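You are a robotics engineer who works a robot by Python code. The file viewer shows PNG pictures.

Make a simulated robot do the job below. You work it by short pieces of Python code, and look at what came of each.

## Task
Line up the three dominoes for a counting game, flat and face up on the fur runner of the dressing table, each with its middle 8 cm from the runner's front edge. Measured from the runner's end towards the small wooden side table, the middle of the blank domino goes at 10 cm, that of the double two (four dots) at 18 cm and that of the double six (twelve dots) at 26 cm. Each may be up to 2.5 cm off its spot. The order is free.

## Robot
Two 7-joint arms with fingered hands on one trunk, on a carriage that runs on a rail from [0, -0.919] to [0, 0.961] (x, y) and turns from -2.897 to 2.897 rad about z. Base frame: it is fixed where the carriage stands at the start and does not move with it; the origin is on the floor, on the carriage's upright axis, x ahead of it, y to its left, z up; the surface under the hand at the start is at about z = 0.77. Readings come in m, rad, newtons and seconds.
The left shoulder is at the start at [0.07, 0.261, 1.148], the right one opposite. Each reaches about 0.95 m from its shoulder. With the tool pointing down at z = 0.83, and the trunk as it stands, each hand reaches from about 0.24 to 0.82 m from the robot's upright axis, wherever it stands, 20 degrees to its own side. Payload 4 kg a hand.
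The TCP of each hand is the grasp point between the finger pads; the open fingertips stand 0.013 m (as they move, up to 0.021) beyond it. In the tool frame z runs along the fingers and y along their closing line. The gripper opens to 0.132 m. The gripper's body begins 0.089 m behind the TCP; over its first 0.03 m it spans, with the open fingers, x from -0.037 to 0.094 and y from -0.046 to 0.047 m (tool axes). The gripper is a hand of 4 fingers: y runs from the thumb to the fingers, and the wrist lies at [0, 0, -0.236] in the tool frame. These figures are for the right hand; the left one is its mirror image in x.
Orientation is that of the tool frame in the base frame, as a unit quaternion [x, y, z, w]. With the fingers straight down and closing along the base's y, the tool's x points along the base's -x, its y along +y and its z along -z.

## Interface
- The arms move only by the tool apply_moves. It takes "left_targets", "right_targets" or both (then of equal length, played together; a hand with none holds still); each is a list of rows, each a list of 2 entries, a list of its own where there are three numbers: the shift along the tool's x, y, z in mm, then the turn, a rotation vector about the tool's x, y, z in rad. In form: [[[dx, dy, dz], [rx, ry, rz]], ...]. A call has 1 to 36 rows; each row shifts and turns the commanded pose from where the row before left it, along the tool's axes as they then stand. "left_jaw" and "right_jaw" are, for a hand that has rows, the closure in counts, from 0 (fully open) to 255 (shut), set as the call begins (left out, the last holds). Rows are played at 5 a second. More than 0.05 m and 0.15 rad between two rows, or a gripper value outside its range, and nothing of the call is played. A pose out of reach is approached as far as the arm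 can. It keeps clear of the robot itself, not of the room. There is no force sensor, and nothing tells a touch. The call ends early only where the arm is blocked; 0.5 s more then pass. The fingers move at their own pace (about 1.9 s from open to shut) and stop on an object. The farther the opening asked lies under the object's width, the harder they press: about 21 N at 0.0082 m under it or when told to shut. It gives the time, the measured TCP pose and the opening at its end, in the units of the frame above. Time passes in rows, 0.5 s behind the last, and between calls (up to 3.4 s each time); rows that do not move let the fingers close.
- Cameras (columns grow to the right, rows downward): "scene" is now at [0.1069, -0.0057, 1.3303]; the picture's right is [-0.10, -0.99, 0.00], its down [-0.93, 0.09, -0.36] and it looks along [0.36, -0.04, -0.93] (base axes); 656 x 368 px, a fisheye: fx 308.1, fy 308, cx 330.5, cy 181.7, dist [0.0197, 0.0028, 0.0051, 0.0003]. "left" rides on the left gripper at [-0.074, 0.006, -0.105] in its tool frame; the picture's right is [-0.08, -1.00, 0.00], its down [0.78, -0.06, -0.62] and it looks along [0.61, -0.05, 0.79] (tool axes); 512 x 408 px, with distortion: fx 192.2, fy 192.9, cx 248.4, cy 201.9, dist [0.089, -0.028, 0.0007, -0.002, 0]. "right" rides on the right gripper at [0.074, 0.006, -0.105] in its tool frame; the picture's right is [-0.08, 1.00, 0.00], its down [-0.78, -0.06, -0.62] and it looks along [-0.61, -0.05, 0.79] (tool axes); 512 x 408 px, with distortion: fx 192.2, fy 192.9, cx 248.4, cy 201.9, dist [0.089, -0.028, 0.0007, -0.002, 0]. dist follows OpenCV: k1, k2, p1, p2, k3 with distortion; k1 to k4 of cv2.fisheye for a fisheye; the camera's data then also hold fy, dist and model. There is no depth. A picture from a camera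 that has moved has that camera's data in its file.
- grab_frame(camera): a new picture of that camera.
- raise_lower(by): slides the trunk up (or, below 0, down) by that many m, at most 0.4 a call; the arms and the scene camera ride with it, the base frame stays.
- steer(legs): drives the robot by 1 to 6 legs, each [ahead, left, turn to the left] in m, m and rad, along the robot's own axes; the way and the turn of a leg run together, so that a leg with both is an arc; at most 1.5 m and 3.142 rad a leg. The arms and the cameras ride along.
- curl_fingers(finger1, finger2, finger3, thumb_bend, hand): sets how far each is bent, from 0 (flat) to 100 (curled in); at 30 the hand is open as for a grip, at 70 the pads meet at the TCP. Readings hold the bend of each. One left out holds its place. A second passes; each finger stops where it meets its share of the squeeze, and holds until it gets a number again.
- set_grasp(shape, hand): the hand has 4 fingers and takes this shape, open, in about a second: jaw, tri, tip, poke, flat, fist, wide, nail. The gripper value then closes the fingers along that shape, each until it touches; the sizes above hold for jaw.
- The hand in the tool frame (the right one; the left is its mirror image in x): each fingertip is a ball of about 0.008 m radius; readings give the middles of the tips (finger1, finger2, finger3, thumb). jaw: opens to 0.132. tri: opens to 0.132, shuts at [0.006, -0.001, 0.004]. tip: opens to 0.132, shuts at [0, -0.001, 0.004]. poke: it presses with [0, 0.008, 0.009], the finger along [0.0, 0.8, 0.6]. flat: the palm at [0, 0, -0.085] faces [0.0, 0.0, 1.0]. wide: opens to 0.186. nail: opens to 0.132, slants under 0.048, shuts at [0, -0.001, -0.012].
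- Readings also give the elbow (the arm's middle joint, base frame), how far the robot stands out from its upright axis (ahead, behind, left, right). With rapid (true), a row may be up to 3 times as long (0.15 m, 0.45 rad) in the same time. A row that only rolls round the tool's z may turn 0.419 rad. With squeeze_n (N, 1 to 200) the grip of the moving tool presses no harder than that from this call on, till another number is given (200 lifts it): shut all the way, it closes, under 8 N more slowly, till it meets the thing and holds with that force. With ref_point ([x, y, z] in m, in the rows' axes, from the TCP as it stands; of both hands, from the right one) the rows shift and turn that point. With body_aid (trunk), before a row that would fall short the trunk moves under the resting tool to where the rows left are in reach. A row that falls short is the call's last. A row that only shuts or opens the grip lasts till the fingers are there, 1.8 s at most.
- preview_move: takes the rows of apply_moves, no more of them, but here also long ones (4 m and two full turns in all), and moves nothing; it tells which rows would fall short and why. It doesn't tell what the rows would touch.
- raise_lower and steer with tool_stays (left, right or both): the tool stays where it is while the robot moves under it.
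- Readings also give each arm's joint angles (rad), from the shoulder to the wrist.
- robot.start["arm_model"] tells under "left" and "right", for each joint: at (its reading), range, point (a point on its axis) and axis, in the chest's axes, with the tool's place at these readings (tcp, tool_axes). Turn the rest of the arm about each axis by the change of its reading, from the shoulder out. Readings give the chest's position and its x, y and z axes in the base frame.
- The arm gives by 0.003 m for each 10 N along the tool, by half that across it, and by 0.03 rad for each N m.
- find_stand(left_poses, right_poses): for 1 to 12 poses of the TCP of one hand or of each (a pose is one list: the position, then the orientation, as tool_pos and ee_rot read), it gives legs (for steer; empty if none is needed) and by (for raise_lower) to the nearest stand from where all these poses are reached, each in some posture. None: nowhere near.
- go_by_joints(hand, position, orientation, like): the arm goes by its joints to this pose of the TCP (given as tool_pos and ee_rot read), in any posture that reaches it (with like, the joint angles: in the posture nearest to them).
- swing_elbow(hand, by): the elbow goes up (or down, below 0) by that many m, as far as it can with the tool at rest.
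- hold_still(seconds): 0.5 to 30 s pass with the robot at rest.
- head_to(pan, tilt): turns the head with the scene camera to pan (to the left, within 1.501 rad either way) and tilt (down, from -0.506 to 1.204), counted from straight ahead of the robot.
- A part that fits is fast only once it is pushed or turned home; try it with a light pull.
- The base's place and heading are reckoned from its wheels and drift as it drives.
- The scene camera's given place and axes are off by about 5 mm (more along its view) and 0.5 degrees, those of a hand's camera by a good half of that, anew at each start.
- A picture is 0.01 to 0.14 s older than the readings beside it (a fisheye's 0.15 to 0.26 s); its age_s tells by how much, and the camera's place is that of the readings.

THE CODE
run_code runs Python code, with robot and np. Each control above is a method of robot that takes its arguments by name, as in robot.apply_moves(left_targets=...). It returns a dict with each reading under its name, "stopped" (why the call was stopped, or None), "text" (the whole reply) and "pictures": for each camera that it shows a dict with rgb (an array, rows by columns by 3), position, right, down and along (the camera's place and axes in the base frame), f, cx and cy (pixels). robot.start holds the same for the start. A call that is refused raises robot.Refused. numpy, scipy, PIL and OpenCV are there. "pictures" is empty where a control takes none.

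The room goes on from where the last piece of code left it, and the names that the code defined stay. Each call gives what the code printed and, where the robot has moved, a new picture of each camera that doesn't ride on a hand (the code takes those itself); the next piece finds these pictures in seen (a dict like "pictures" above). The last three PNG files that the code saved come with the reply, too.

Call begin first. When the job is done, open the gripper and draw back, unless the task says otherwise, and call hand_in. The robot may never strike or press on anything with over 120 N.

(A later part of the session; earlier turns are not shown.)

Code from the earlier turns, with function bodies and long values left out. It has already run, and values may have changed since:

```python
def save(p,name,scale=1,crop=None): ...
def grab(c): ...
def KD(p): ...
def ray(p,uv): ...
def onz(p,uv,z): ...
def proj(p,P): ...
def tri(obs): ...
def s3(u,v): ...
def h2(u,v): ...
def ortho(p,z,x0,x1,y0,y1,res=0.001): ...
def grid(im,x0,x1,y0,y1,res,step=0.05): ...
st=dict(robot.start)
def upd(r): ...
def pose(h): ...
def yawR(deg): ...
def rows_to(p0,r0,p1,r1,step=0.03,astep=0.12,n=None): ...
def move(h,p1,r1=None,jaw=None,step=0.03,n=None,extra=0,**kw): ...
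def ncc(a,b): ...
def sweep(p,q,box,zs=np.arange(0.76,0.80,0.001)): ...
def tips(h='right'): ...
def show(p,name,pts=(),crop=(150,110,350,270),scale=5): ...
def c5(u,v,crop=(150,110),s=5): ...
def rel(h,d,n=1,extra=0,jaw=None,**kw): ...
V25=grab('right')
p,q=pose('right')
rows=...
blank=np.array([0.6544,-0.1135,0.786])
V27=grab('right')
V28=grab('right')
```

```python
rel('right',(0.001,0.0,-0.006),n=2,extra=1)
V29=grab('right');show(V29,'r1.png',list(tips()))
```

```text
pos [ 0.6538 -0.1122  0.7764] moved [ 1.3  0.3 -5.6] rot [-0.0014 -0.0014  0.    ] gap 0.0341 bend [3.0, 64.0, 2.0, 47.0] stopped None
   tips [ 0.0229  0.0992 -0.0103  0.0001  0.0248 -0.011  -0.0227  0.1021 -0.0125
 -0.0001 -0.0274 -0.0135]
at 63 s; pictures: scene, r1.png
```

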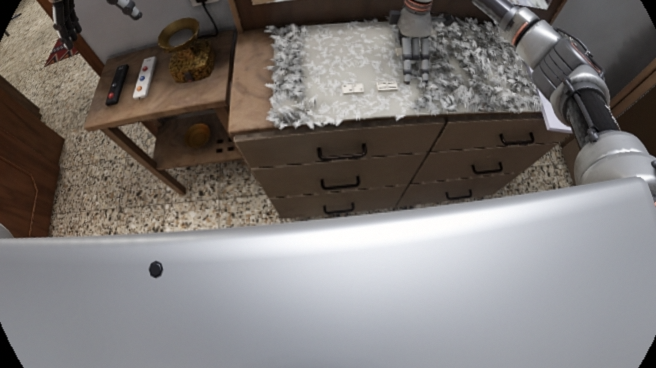

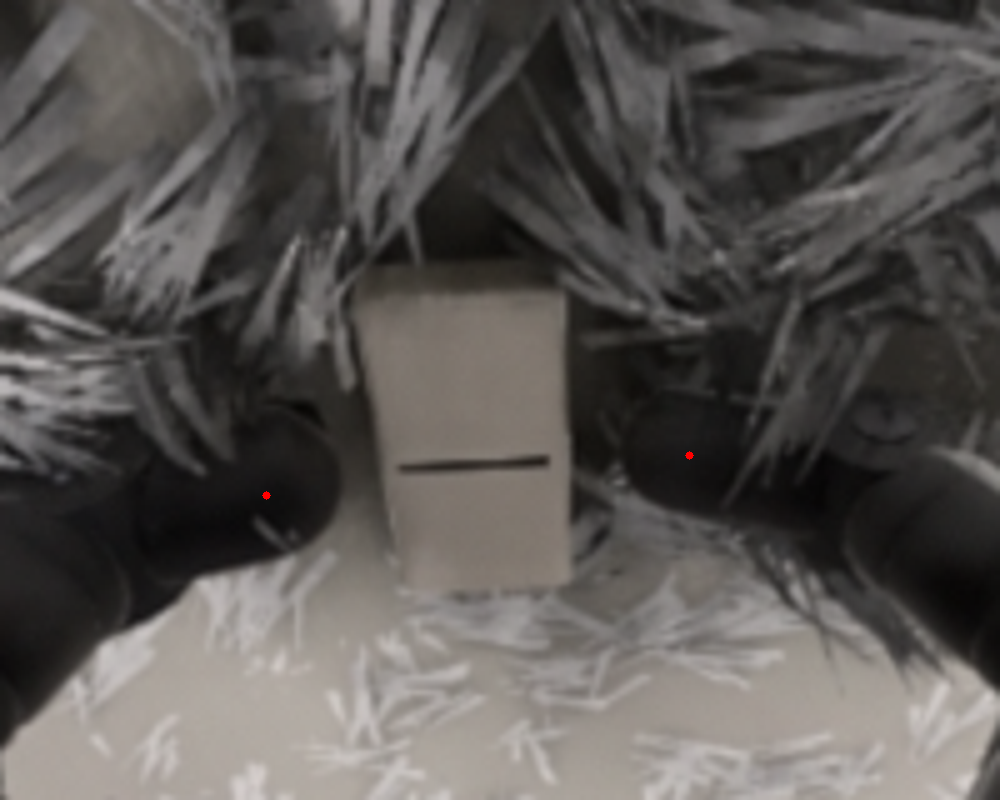

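```python
rel('right',(0,0,-0.001),n=1,extra=0)
rel('right',(0,0,0),n=1,extra=4,jaw=255,squeeze_n=5)
zg=pose('right')[0][2]
V30=grab('right');show(V30,'r1.png',list(tips()))
if 0.017<st['right_finger_gap']<0.026:
    rel('right',(0,0,0.018),n=3,extra=1)
    V31=grab('right');show(V31,'r2.png',list(tips()))
```

```text
pos [ 0.6541 -0.1132  0.7762] moved [ 0.3 -1.  -0.2] rot [ 0.      0.     -0.0028] gap 0.0341 bend [3.0, 64.0, 2.0, 47.0] stopped None
   tips [ 0.0229  0.101  -0.0102  0.0001  0.0248 -0.011  -0.0227  0.1021 -0.0125
 -0.0001 -0.0274 -0.0135]
pos [ 0.6533 -0.1131  0.7769] moved [-0.8  0.1  0.7] rot [-0.0014  0.0071  0.0028] gap 0.0194 bend [7.0, 71.0, 7.0, 51.0] stopped None
   tips [ 0.0227  0.0955 -0.0057 -0.0002  0.0164 -0.0115 -0.0231  0.0964 -0.0068
  0.0006 -0.0217 -0.0126]
pos [ 0.6532 -0.1132  0.7931] moved [-0.1 -0.1 16.2] rot [ 0.0014 -0.0014  0.    ] gap 0.0194 bend [12.0, 71.0, 12.0, 51.0] stopped None
   tips [ 0.0228  0.0919 -0.0028 -0.0002  0.0164 -0.0115 -0.0224  0.0926 -0.0027
  0.0006 -0.0217 -0.0126]
at 67 s; pictures: scene, r1.png, r2.png
```

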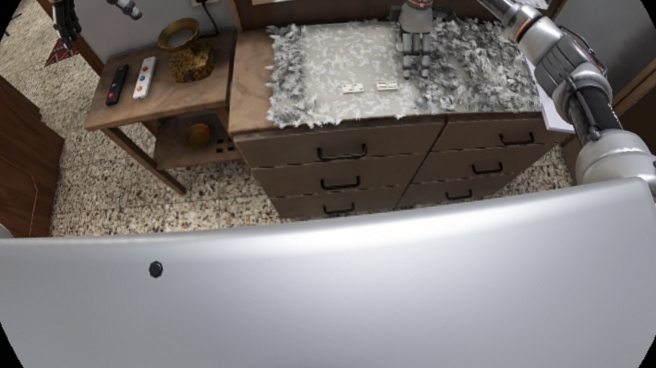

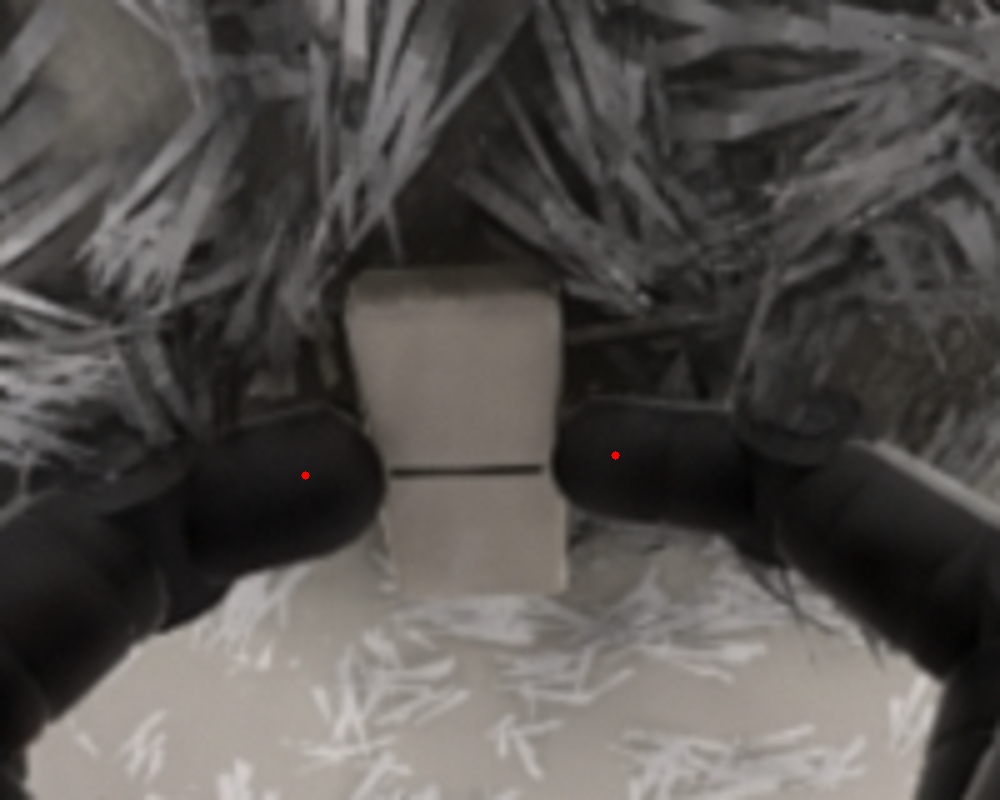

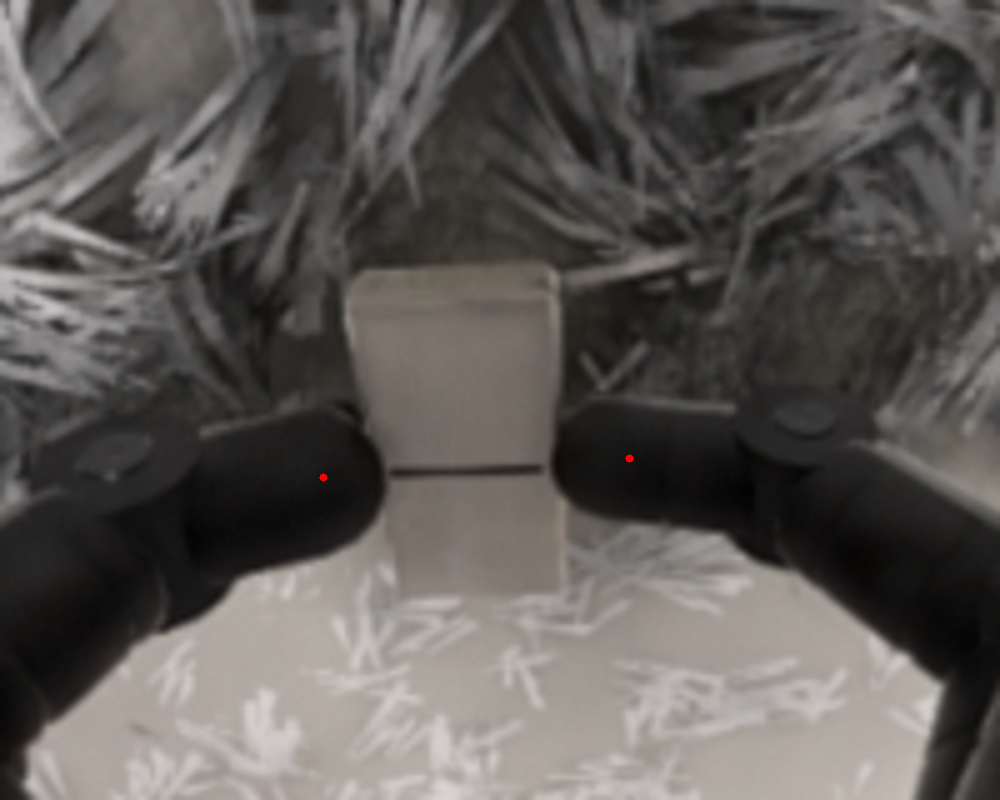

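```python
rel('right',(0,0,0.03),n=4,extra=0)
p,q=pose('right')
rows=rows_to(p,q,(0.5405,0.118,0.823),yawR(90),step=0.03)+rows_to((0.5405,0.118,0.823),yawR(90),(0.5405,0.118,0.772),yawR(90),step=0.03)
t=robot.preview_move(right_targets=rows)['text'];print(t)
if 'every row' in t:
    r=move('right',(0.5405,0.118,0.823),yawR(90),step=0.014,extra=1)
    V32=grab('right');save(V32,'r2.png',2)
    r=move('right',(0.5405,0.118,0.787),yawR(90),step=0.007,extra=2)
    print(tips(), st['right_elbow'])
    V33=grab('right');show(V33,'r1.png',list(tips()));save(V33,'r3.png',2)
```

```text
pos [ 0.6531 -0.1144  0.8241] moved [-0.1 -1.2 31. ] rot [ 0.0014 -0.0042  0.    ] gap 0.0194 bend [12.0, 71.0, 12.0, 51.0] stopped None
   tips [ 0.0228  0.0919 -0.0028 -0.0002  0.0164 -0.0115 -0.0224  0.0926 -0.0027
  0.0006 -0.0217 -0.0126]
every row is in reach
right fingertips at the last pose, as now bent (base frame): [[0.449, 0.096, 0.774], [0.525, 0.119, 0.782], [0.449, 0.142, 0.774], [0.562, 0.119, 0.784]]
right -> [0.5426 0.1184 0.8213] err [ 2.1  0.4 -1.7] rot err [-0.0014 -0.0014  0.    ] gap 0.0194 stopped None
right -> [0.5418 0.118  0.7882] err [1.3 0.  1.2] rot err [ 0.0014 -0.0014  0.    ] gap 0.0194 stopped None
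[[0.4499 0.0952 0.7908]
 [0.5254 0.1182 0.7997]
 [0.4492 0.1404 0.7908]
 [0.5635 0.1174 0.8008]] [0.4046, -0.1876, 0.9916]
at 74 s; pictures: scene, r2.png, r1.png, r3.png
```

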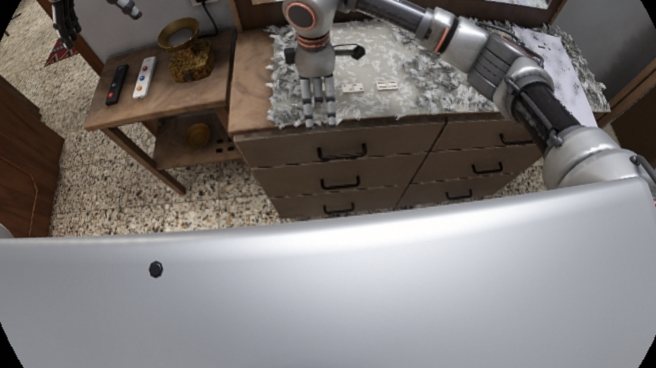

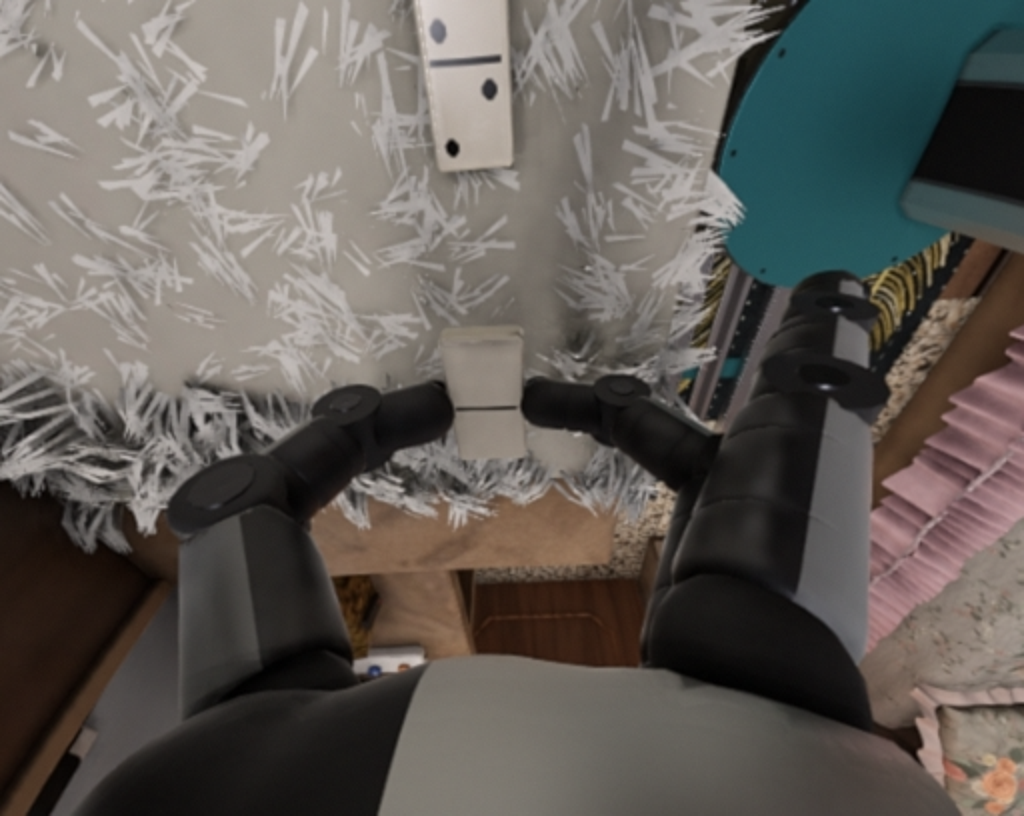

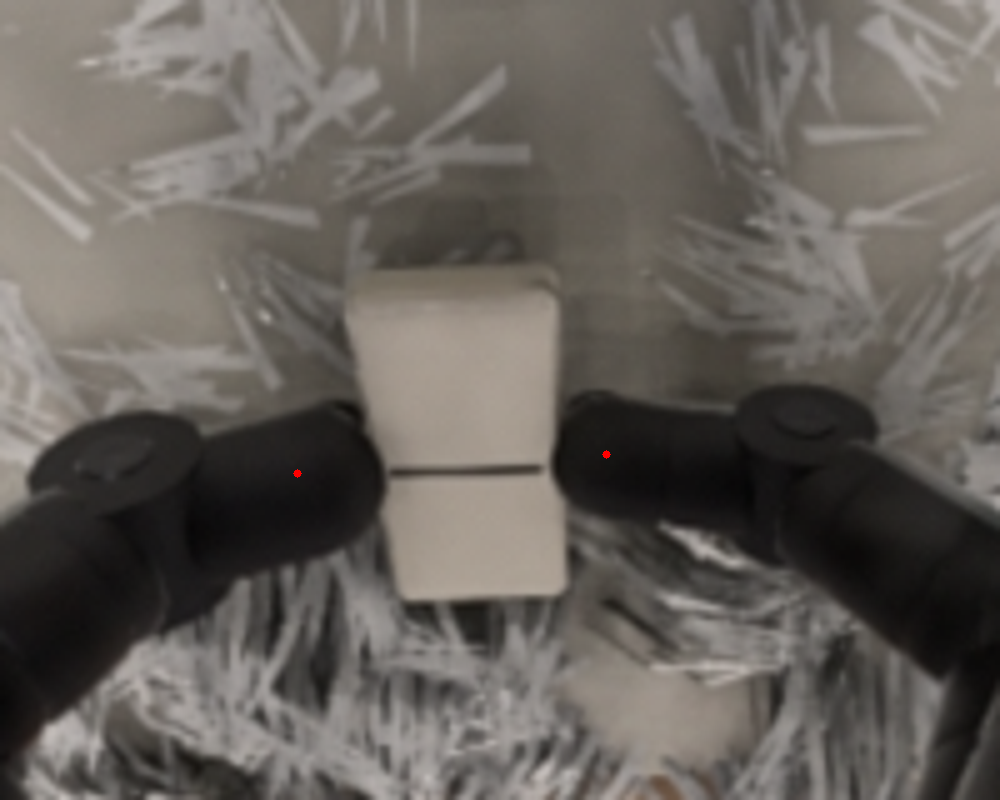

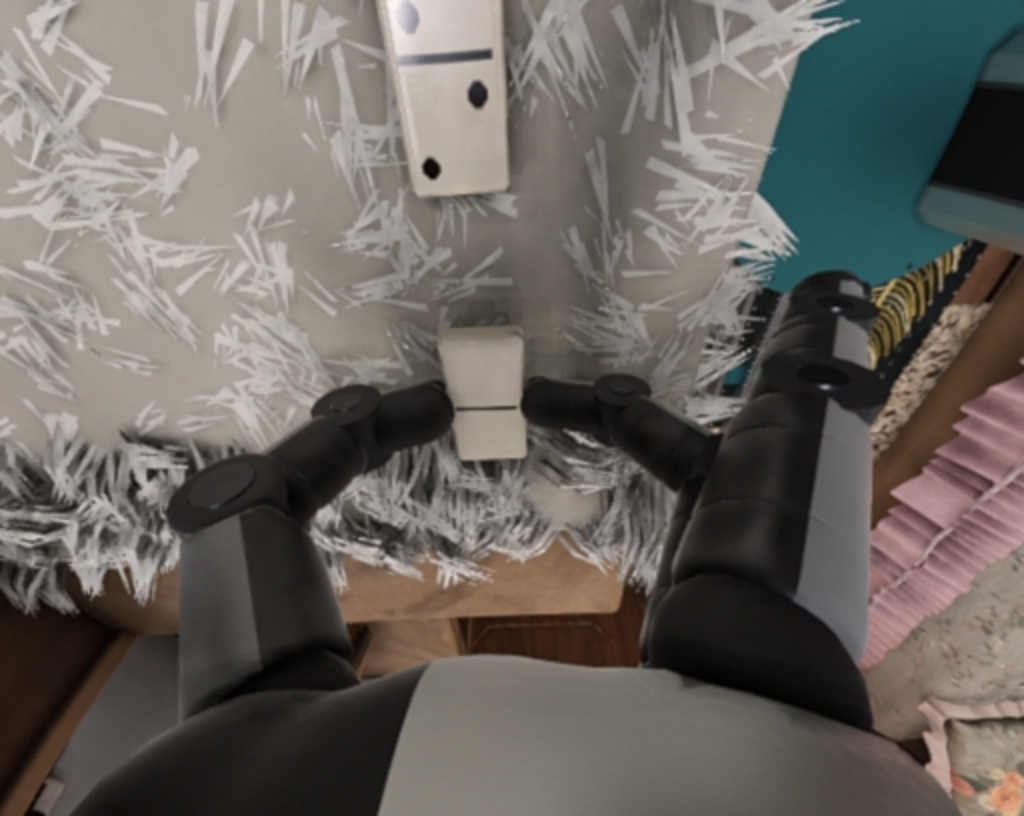

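```python
print(onz(V33,[h2(445,57)],0.7855))
rel('right',(-0.001,0,-0.0095),n=3,extra=1)
V34=grab('right');show(V34,'r1.png',list(tips()))
rel('right',(0,0,-0.002),n=1,extra=1)
V35=grab('right');show(V35,'r2.png',list(tips()))
```

```text
[[0.5438 0.0394 0.7855]]
pos [0.5397 0.1169 0.7765] moved [ -2.1  -1.1 -11.7] rot [0.     0.0085 0.    ] gap 0.0194 bend [12.0, 71.0, 12.0, 51.0] stopped None
   tips [ 0.0228  0.0919 -0.0028 -0.0002  0.0164 -0.0115 -0.0224  0.0926 -0.0027
  0.0006 -0.0217 -0.0126]
pos [0.54   0.1177 0.7758] moved [ 0.3  0.8 -0.7] rot [0.     0.0085 0.    ] gap 0.0191 bend [12.0, 71.0, 12.0, 52.0] stopped None
   tips [ 0.0228  0.0919 -0.0028 -0.0002  0.0164 -0.0115 -0.0224  0.0926 -0.0027
  0.0006 -0.0217 -0.0126]
at 75 s; pictures: scene, r1.png, r2.png
```

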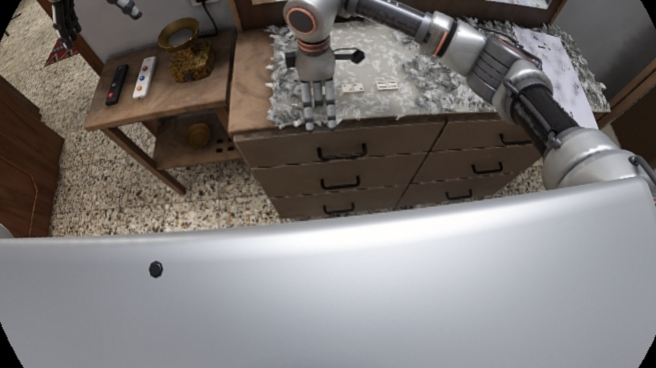

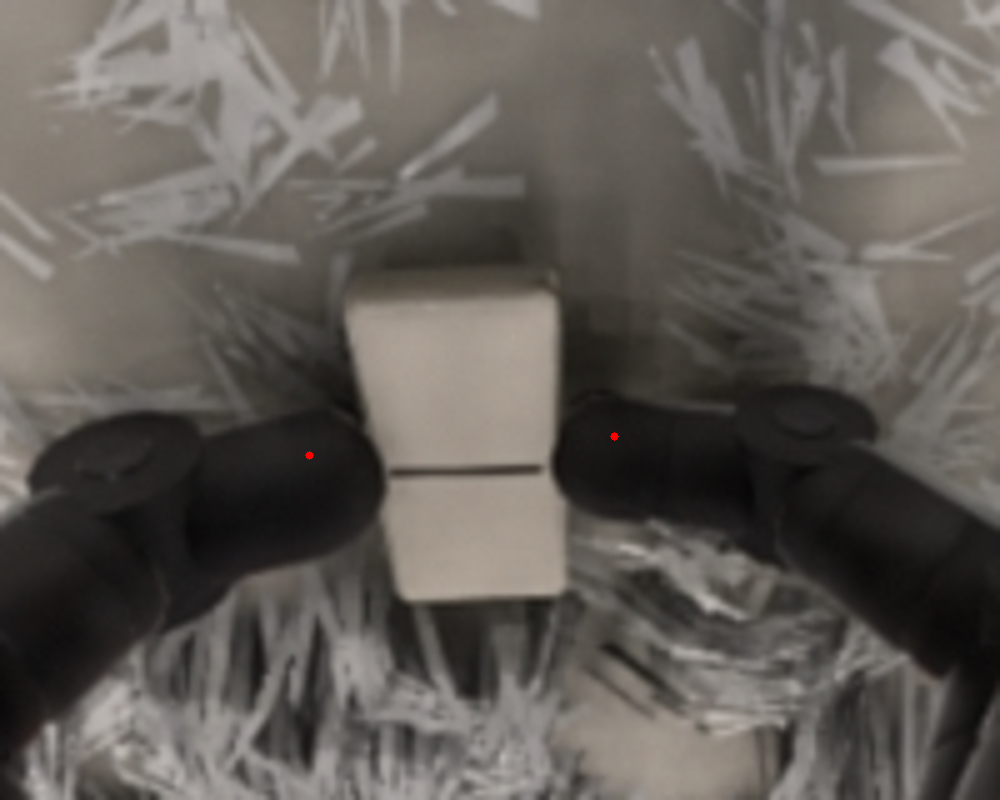

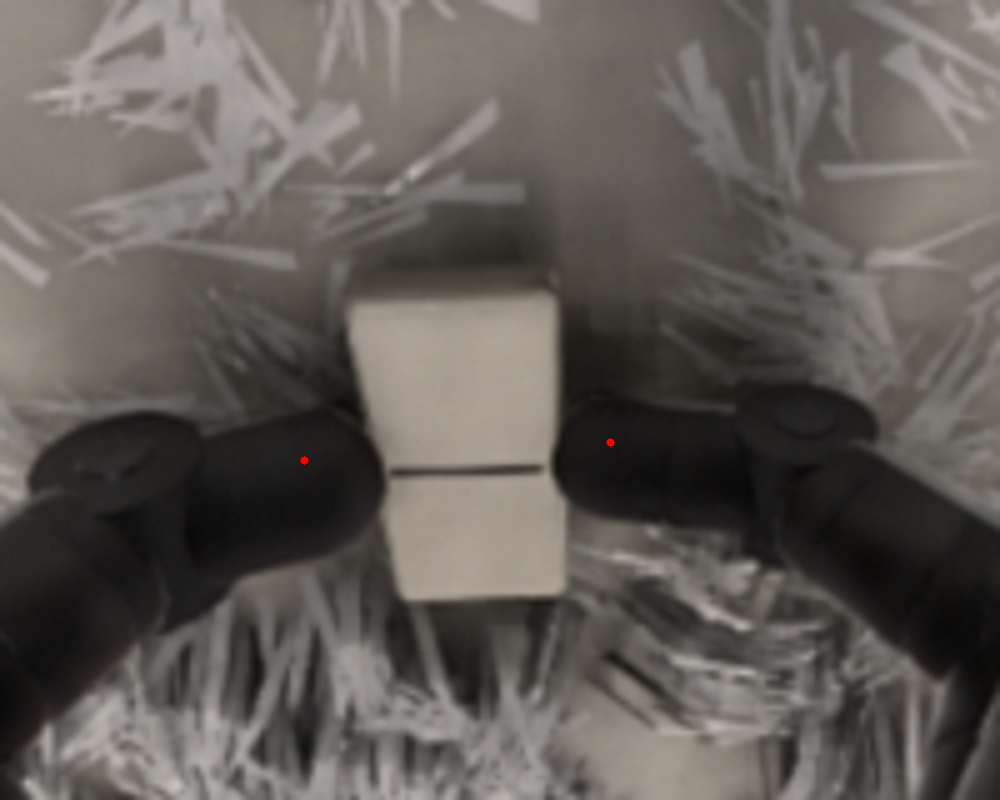

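```python
rel('right',(0,0,0),n=1,extra=4,jaw=188)
V36=grab('right');show(V36,'r1.png',list(tips()))
if st['right_finger_gap']>0.03:
    rel('right',(0,0,0.05),n=6,extra=0)
    r=move('right',(0.55,0.04,0.89),yawR(90),step=0.02,extra=0)
    r=move('right',(0.55,-0.03,0.94),yawR(90),step=0.02,extra=2)
    V37=grab('right');save(V37,'r2.png',2)
    box=(0.42,0.70,-0.15,0.30)
    save(grid(ortho(V37,0.7855,*box,res=0.0004),*box,0.0004,step=0.02),'o1.png')
```

```text
pos [0.54   0.1178 0.7759] moved [0.  0.1 0.1] rot [0.     0.0085 0.    ] gap 0.0345 bend [2.0, 64.0, 2.0, 47.0] stopped None
   tips [ 0.0219  0.1019 -0.0114 -0.0006  0.0246 -0.0106 -0.0227  0.1023 -0.0124
 -0.0002 -0.0271 -0.0124]
pos [0.5394 0.1184 0.8245] moved [-0.6  0.6 48.6] rot [-0.      0.0085  0.    ] gap 0.0345 bend [2.0, 64.0, 1.0, 47.0] stopped None
   tips [ 0.0219  0.1019 -0.0114 -0.0006  0.0246 -0.0106 -0.0227  0.1023 -0.0124
 -0.0002 -0.0271 -0.0124]
right -> [0.5474 0.0398 0.8905] err [-2.6 -0.2  0.5] rot err [-0.     -0.0028  0.    ] gap 0.0345 stopped None
right -> [ 0.5518 -0.0312  0.9403] err [ 1.8 -1.2  0.3] rot err [-0.0014 -0.0042  0.    ] gap 0.0345 stopped None
at 82 s; pictures: scene, r1.png, r2.png, o1.png
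```

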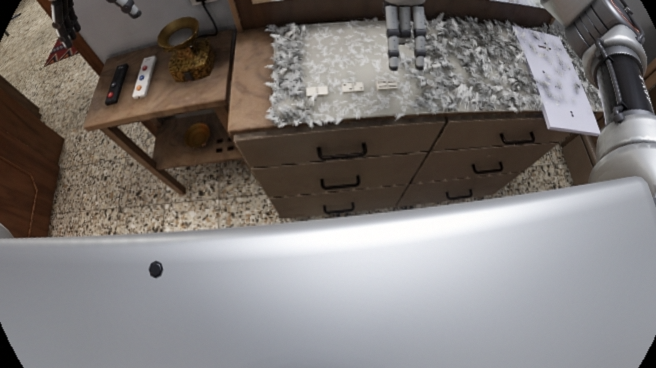

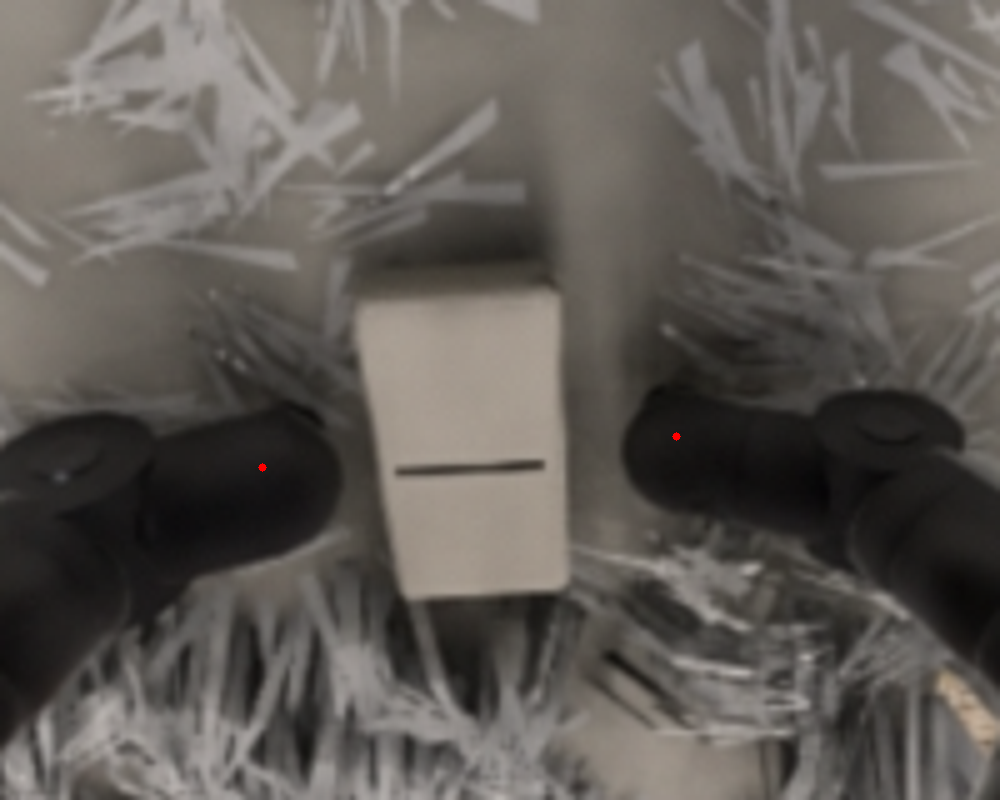

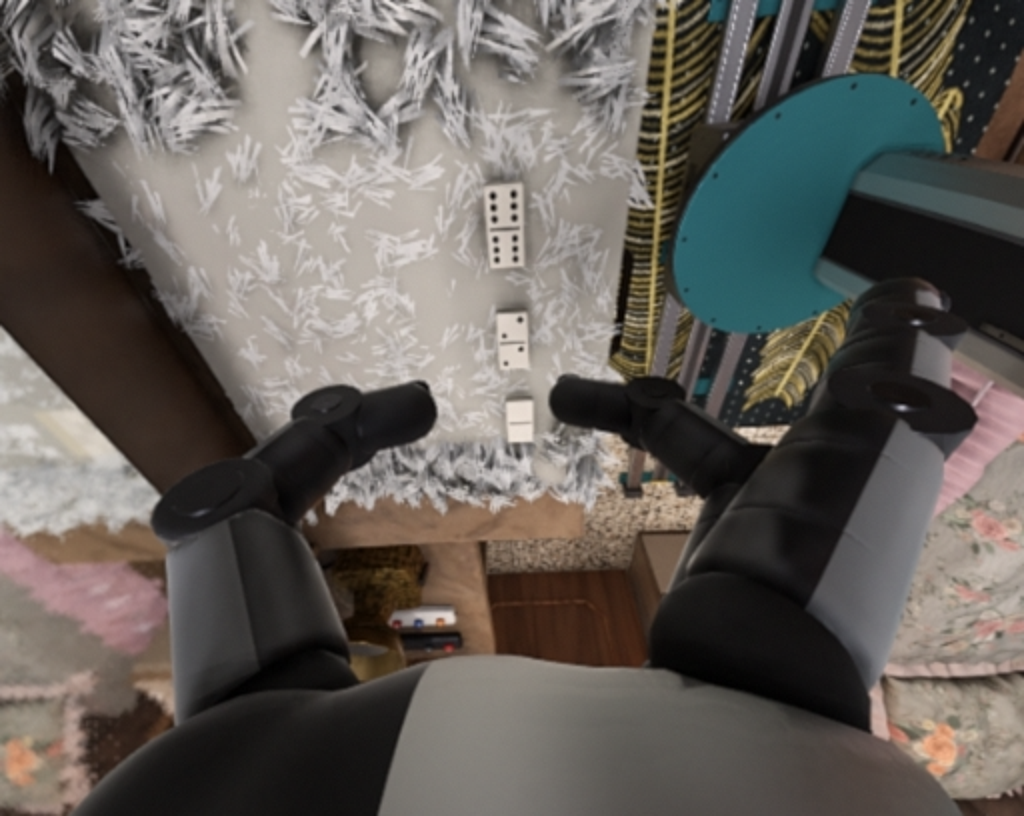

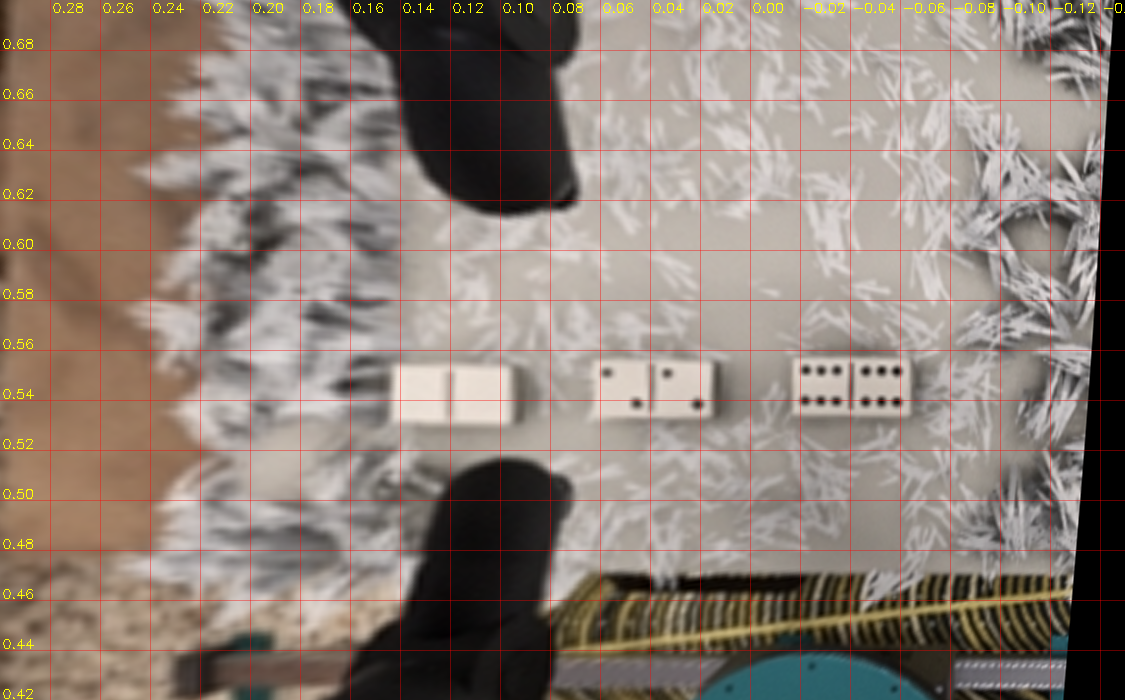

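```python
r=move('right',(0.55,-0.12,1.05),yawR(90),step=0.025,extra=0)
rel('right',(0,0,0),n=1,extra=6,jaw=0,squeeze_n=200)
r=move('left',(0.55,0.25,1.0),yawR(0),extra=2)
L4=grab('left')
box=(0.42,0.66,-0.12,0.30)
save(grid(ortho(L4,0.7775,*box,res=0.0004),*box,0.0004,step=0.02),'o1.png')
save(grid(ortho(L4,0.7855,*box,res=0.0004),*box,0.0004,step=0.02),'o2.png')
r=move('left',(0.55,0.42,1.07),yawR(0),extra=1)
S2=grab('scene');save(S2,'s.png',3,(60,0,620,200))
print(r['text'])
```

```text
right -> [ 0.5505 -0.1192  1.0492] err [ 0.5  0.8 -0.8] rot err [0.0042 0.0042 0.0028] gap 0.0345 stopped None
pos [ 0.5506 -0.1189  1.0488] moved [ 0.1  0.3 -0.4] rot [0.0014 0.0042 0.0028] gap 0.1317 bend [2.0, 30.0, 1.0, 30.0] stopped None
   tips [ 0.0219  0.1019 -0.0114  0.      0.0742  0.0053 -0.0227  0.1023 -0.0124
 -0.0004 -0.0747  0.0045]
left -> [0.5484 0.2501 0.9995] err [-1.6  0.1 -0.5] rot err [0. 0. 0.] gap 0.1321 stopped None
left -> [0.5511 0.4209 1.07  ] err [1.1 0.9 0. ] rot err [0. 0. 0.] gap 0.1321 stopped None
time: 91.5
left_tool_pos: [0.5511, 0.4209, 1.07]
left_ee_rot: [0.0, 1.0, 0.0, 0.0]
left_finger_gap: 0.1321
left_shape: jaw
left_bend: [30.0, 30.0, 30.0, 30.0]
left_fingertips: [[-0.0227, 0.0739, 0.0044], [-0.0002, 0.0738, 0.0051], [0.0229, 0.074, 0.0049], [0.0002, -0.0756, 0.0043]]
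left_joint angles: [1.819, 0.834, -1.496, 1.529, -1.41, 1.833, -0.848]
left_elbow: [0.3339, 0.654, 1.216]
right_tool_pos: [0.551, -0.1196, 1.0487]
right_ee_rot: [0.708, -0.706, -0.002, 0.001]
right_finger_gap: 0.1317
right_shape: nail
right_bend: [2.0, 30.0, 1.0, 30.0]
right_fingertips: [[0.0219, 0.1019, -0.0114], [0.0, 0.0742, 0.0053], [-0.0227, 0.1023, -0.0124], [-0.0004, -0.0747, 0.0045]]
right_joint angles: [1.737, 0.801, -1.431, 1.553, -1.45, 1.831, 0.777]
right_elbow: [0.3468, -0.3664, 1.1988]
left joints allow a turn about the tool's z of: [2.094, -3.84]
trunk travel left (down, up): [-0.626, 0.314]
robot x, y, heading: [0.0012, 0.1402, -0.005]
stands out: [0.651, 0.218, 1.031, 1.269]
chest position: [0.0, 0.1394, 1.1461]
chest axes: [[1.0, 0.0001, -0.0002], [-0.0001, 1.0, 0.0002], [0.0002, -0.0002, 1.0]]
head pan, tilt: [-0.099, 1.201]
at 91 s; pictures: scene, o1.png, o2.png, s.png
```

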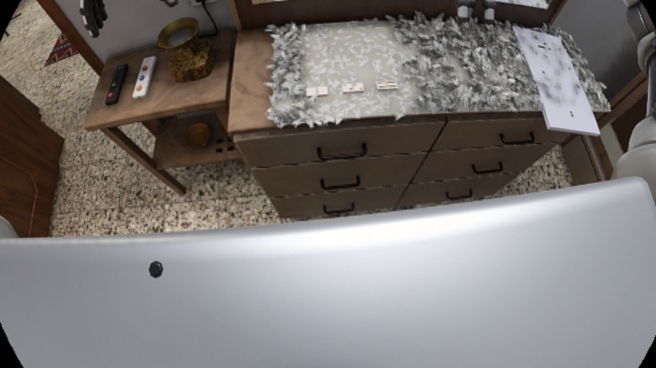

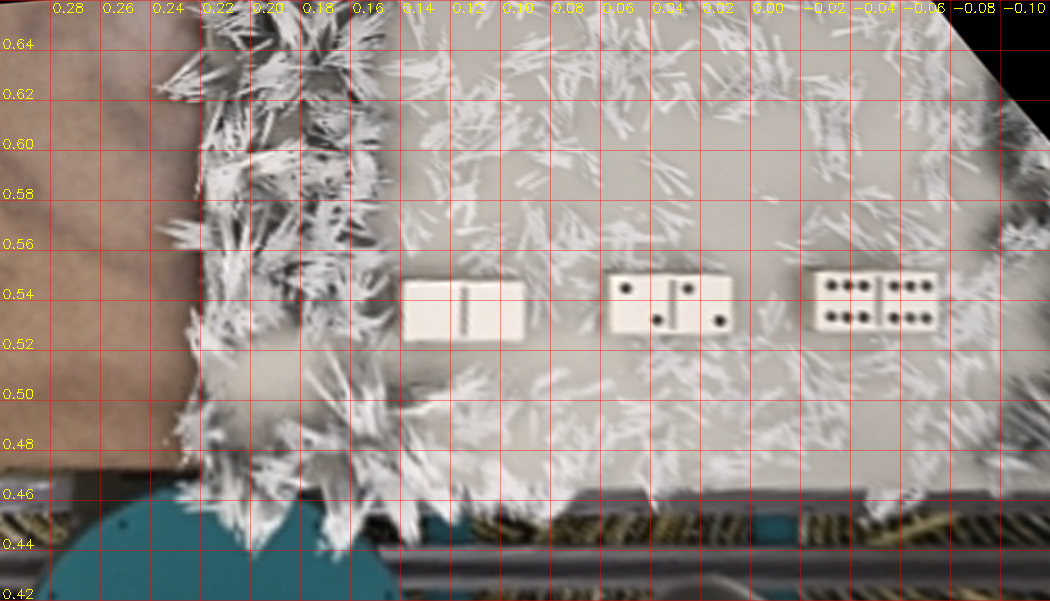

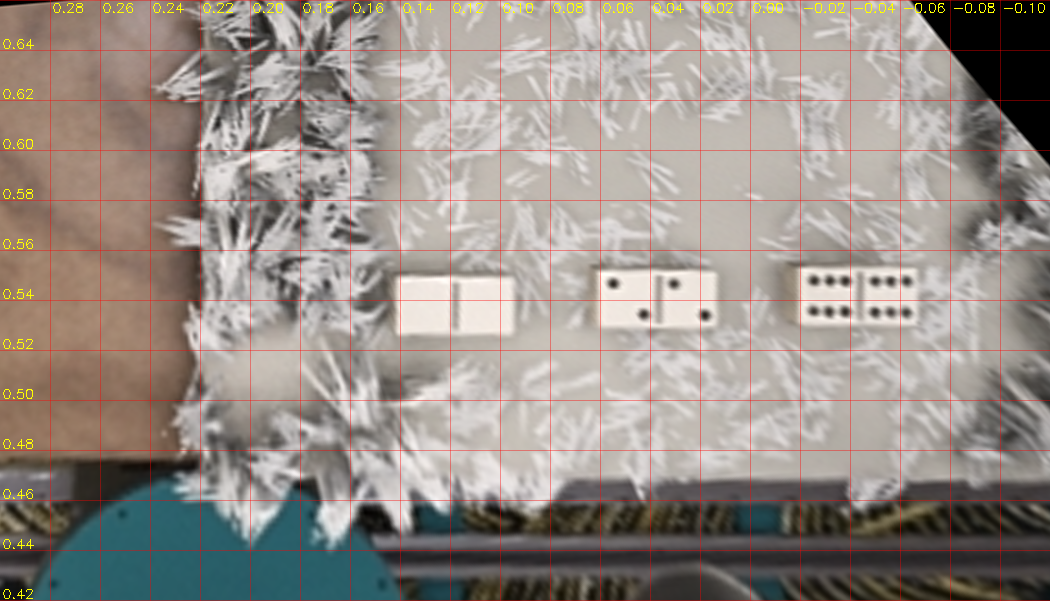

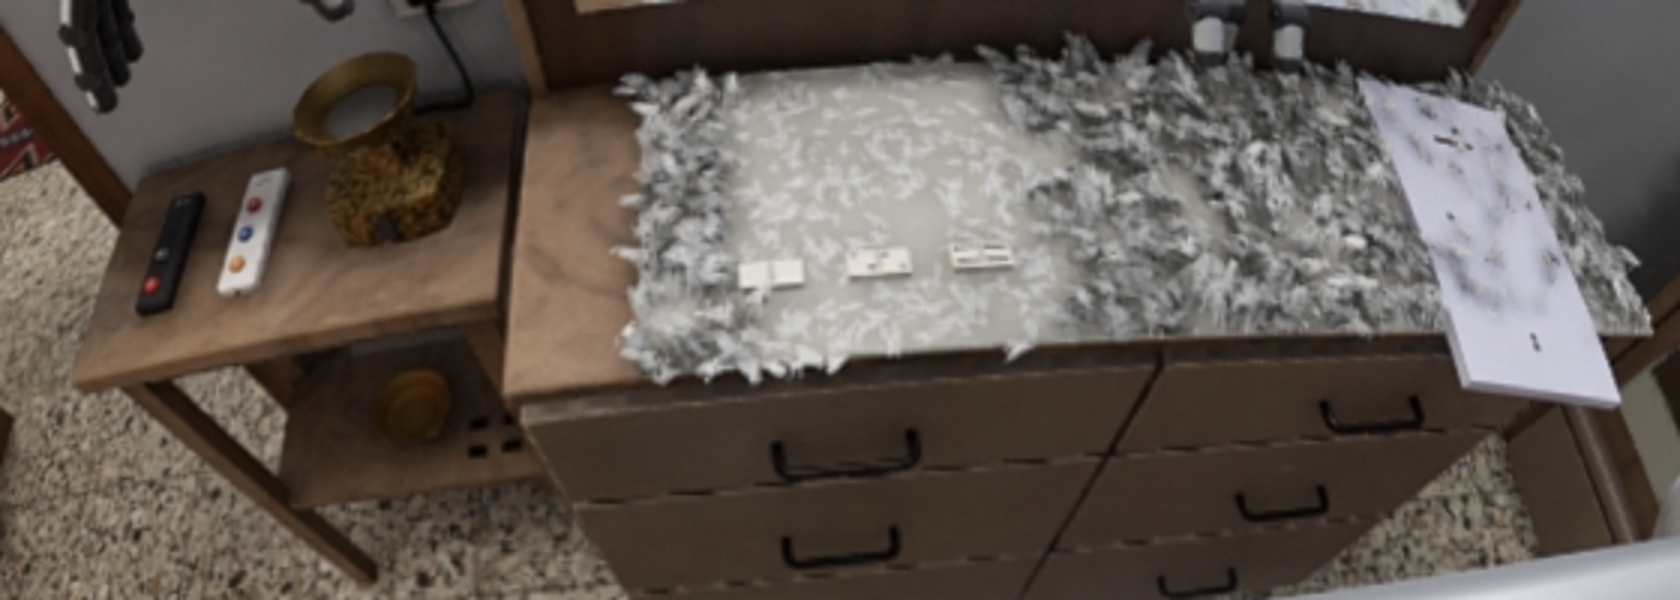

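Request:
hand_in()

```text
Handed in.
```

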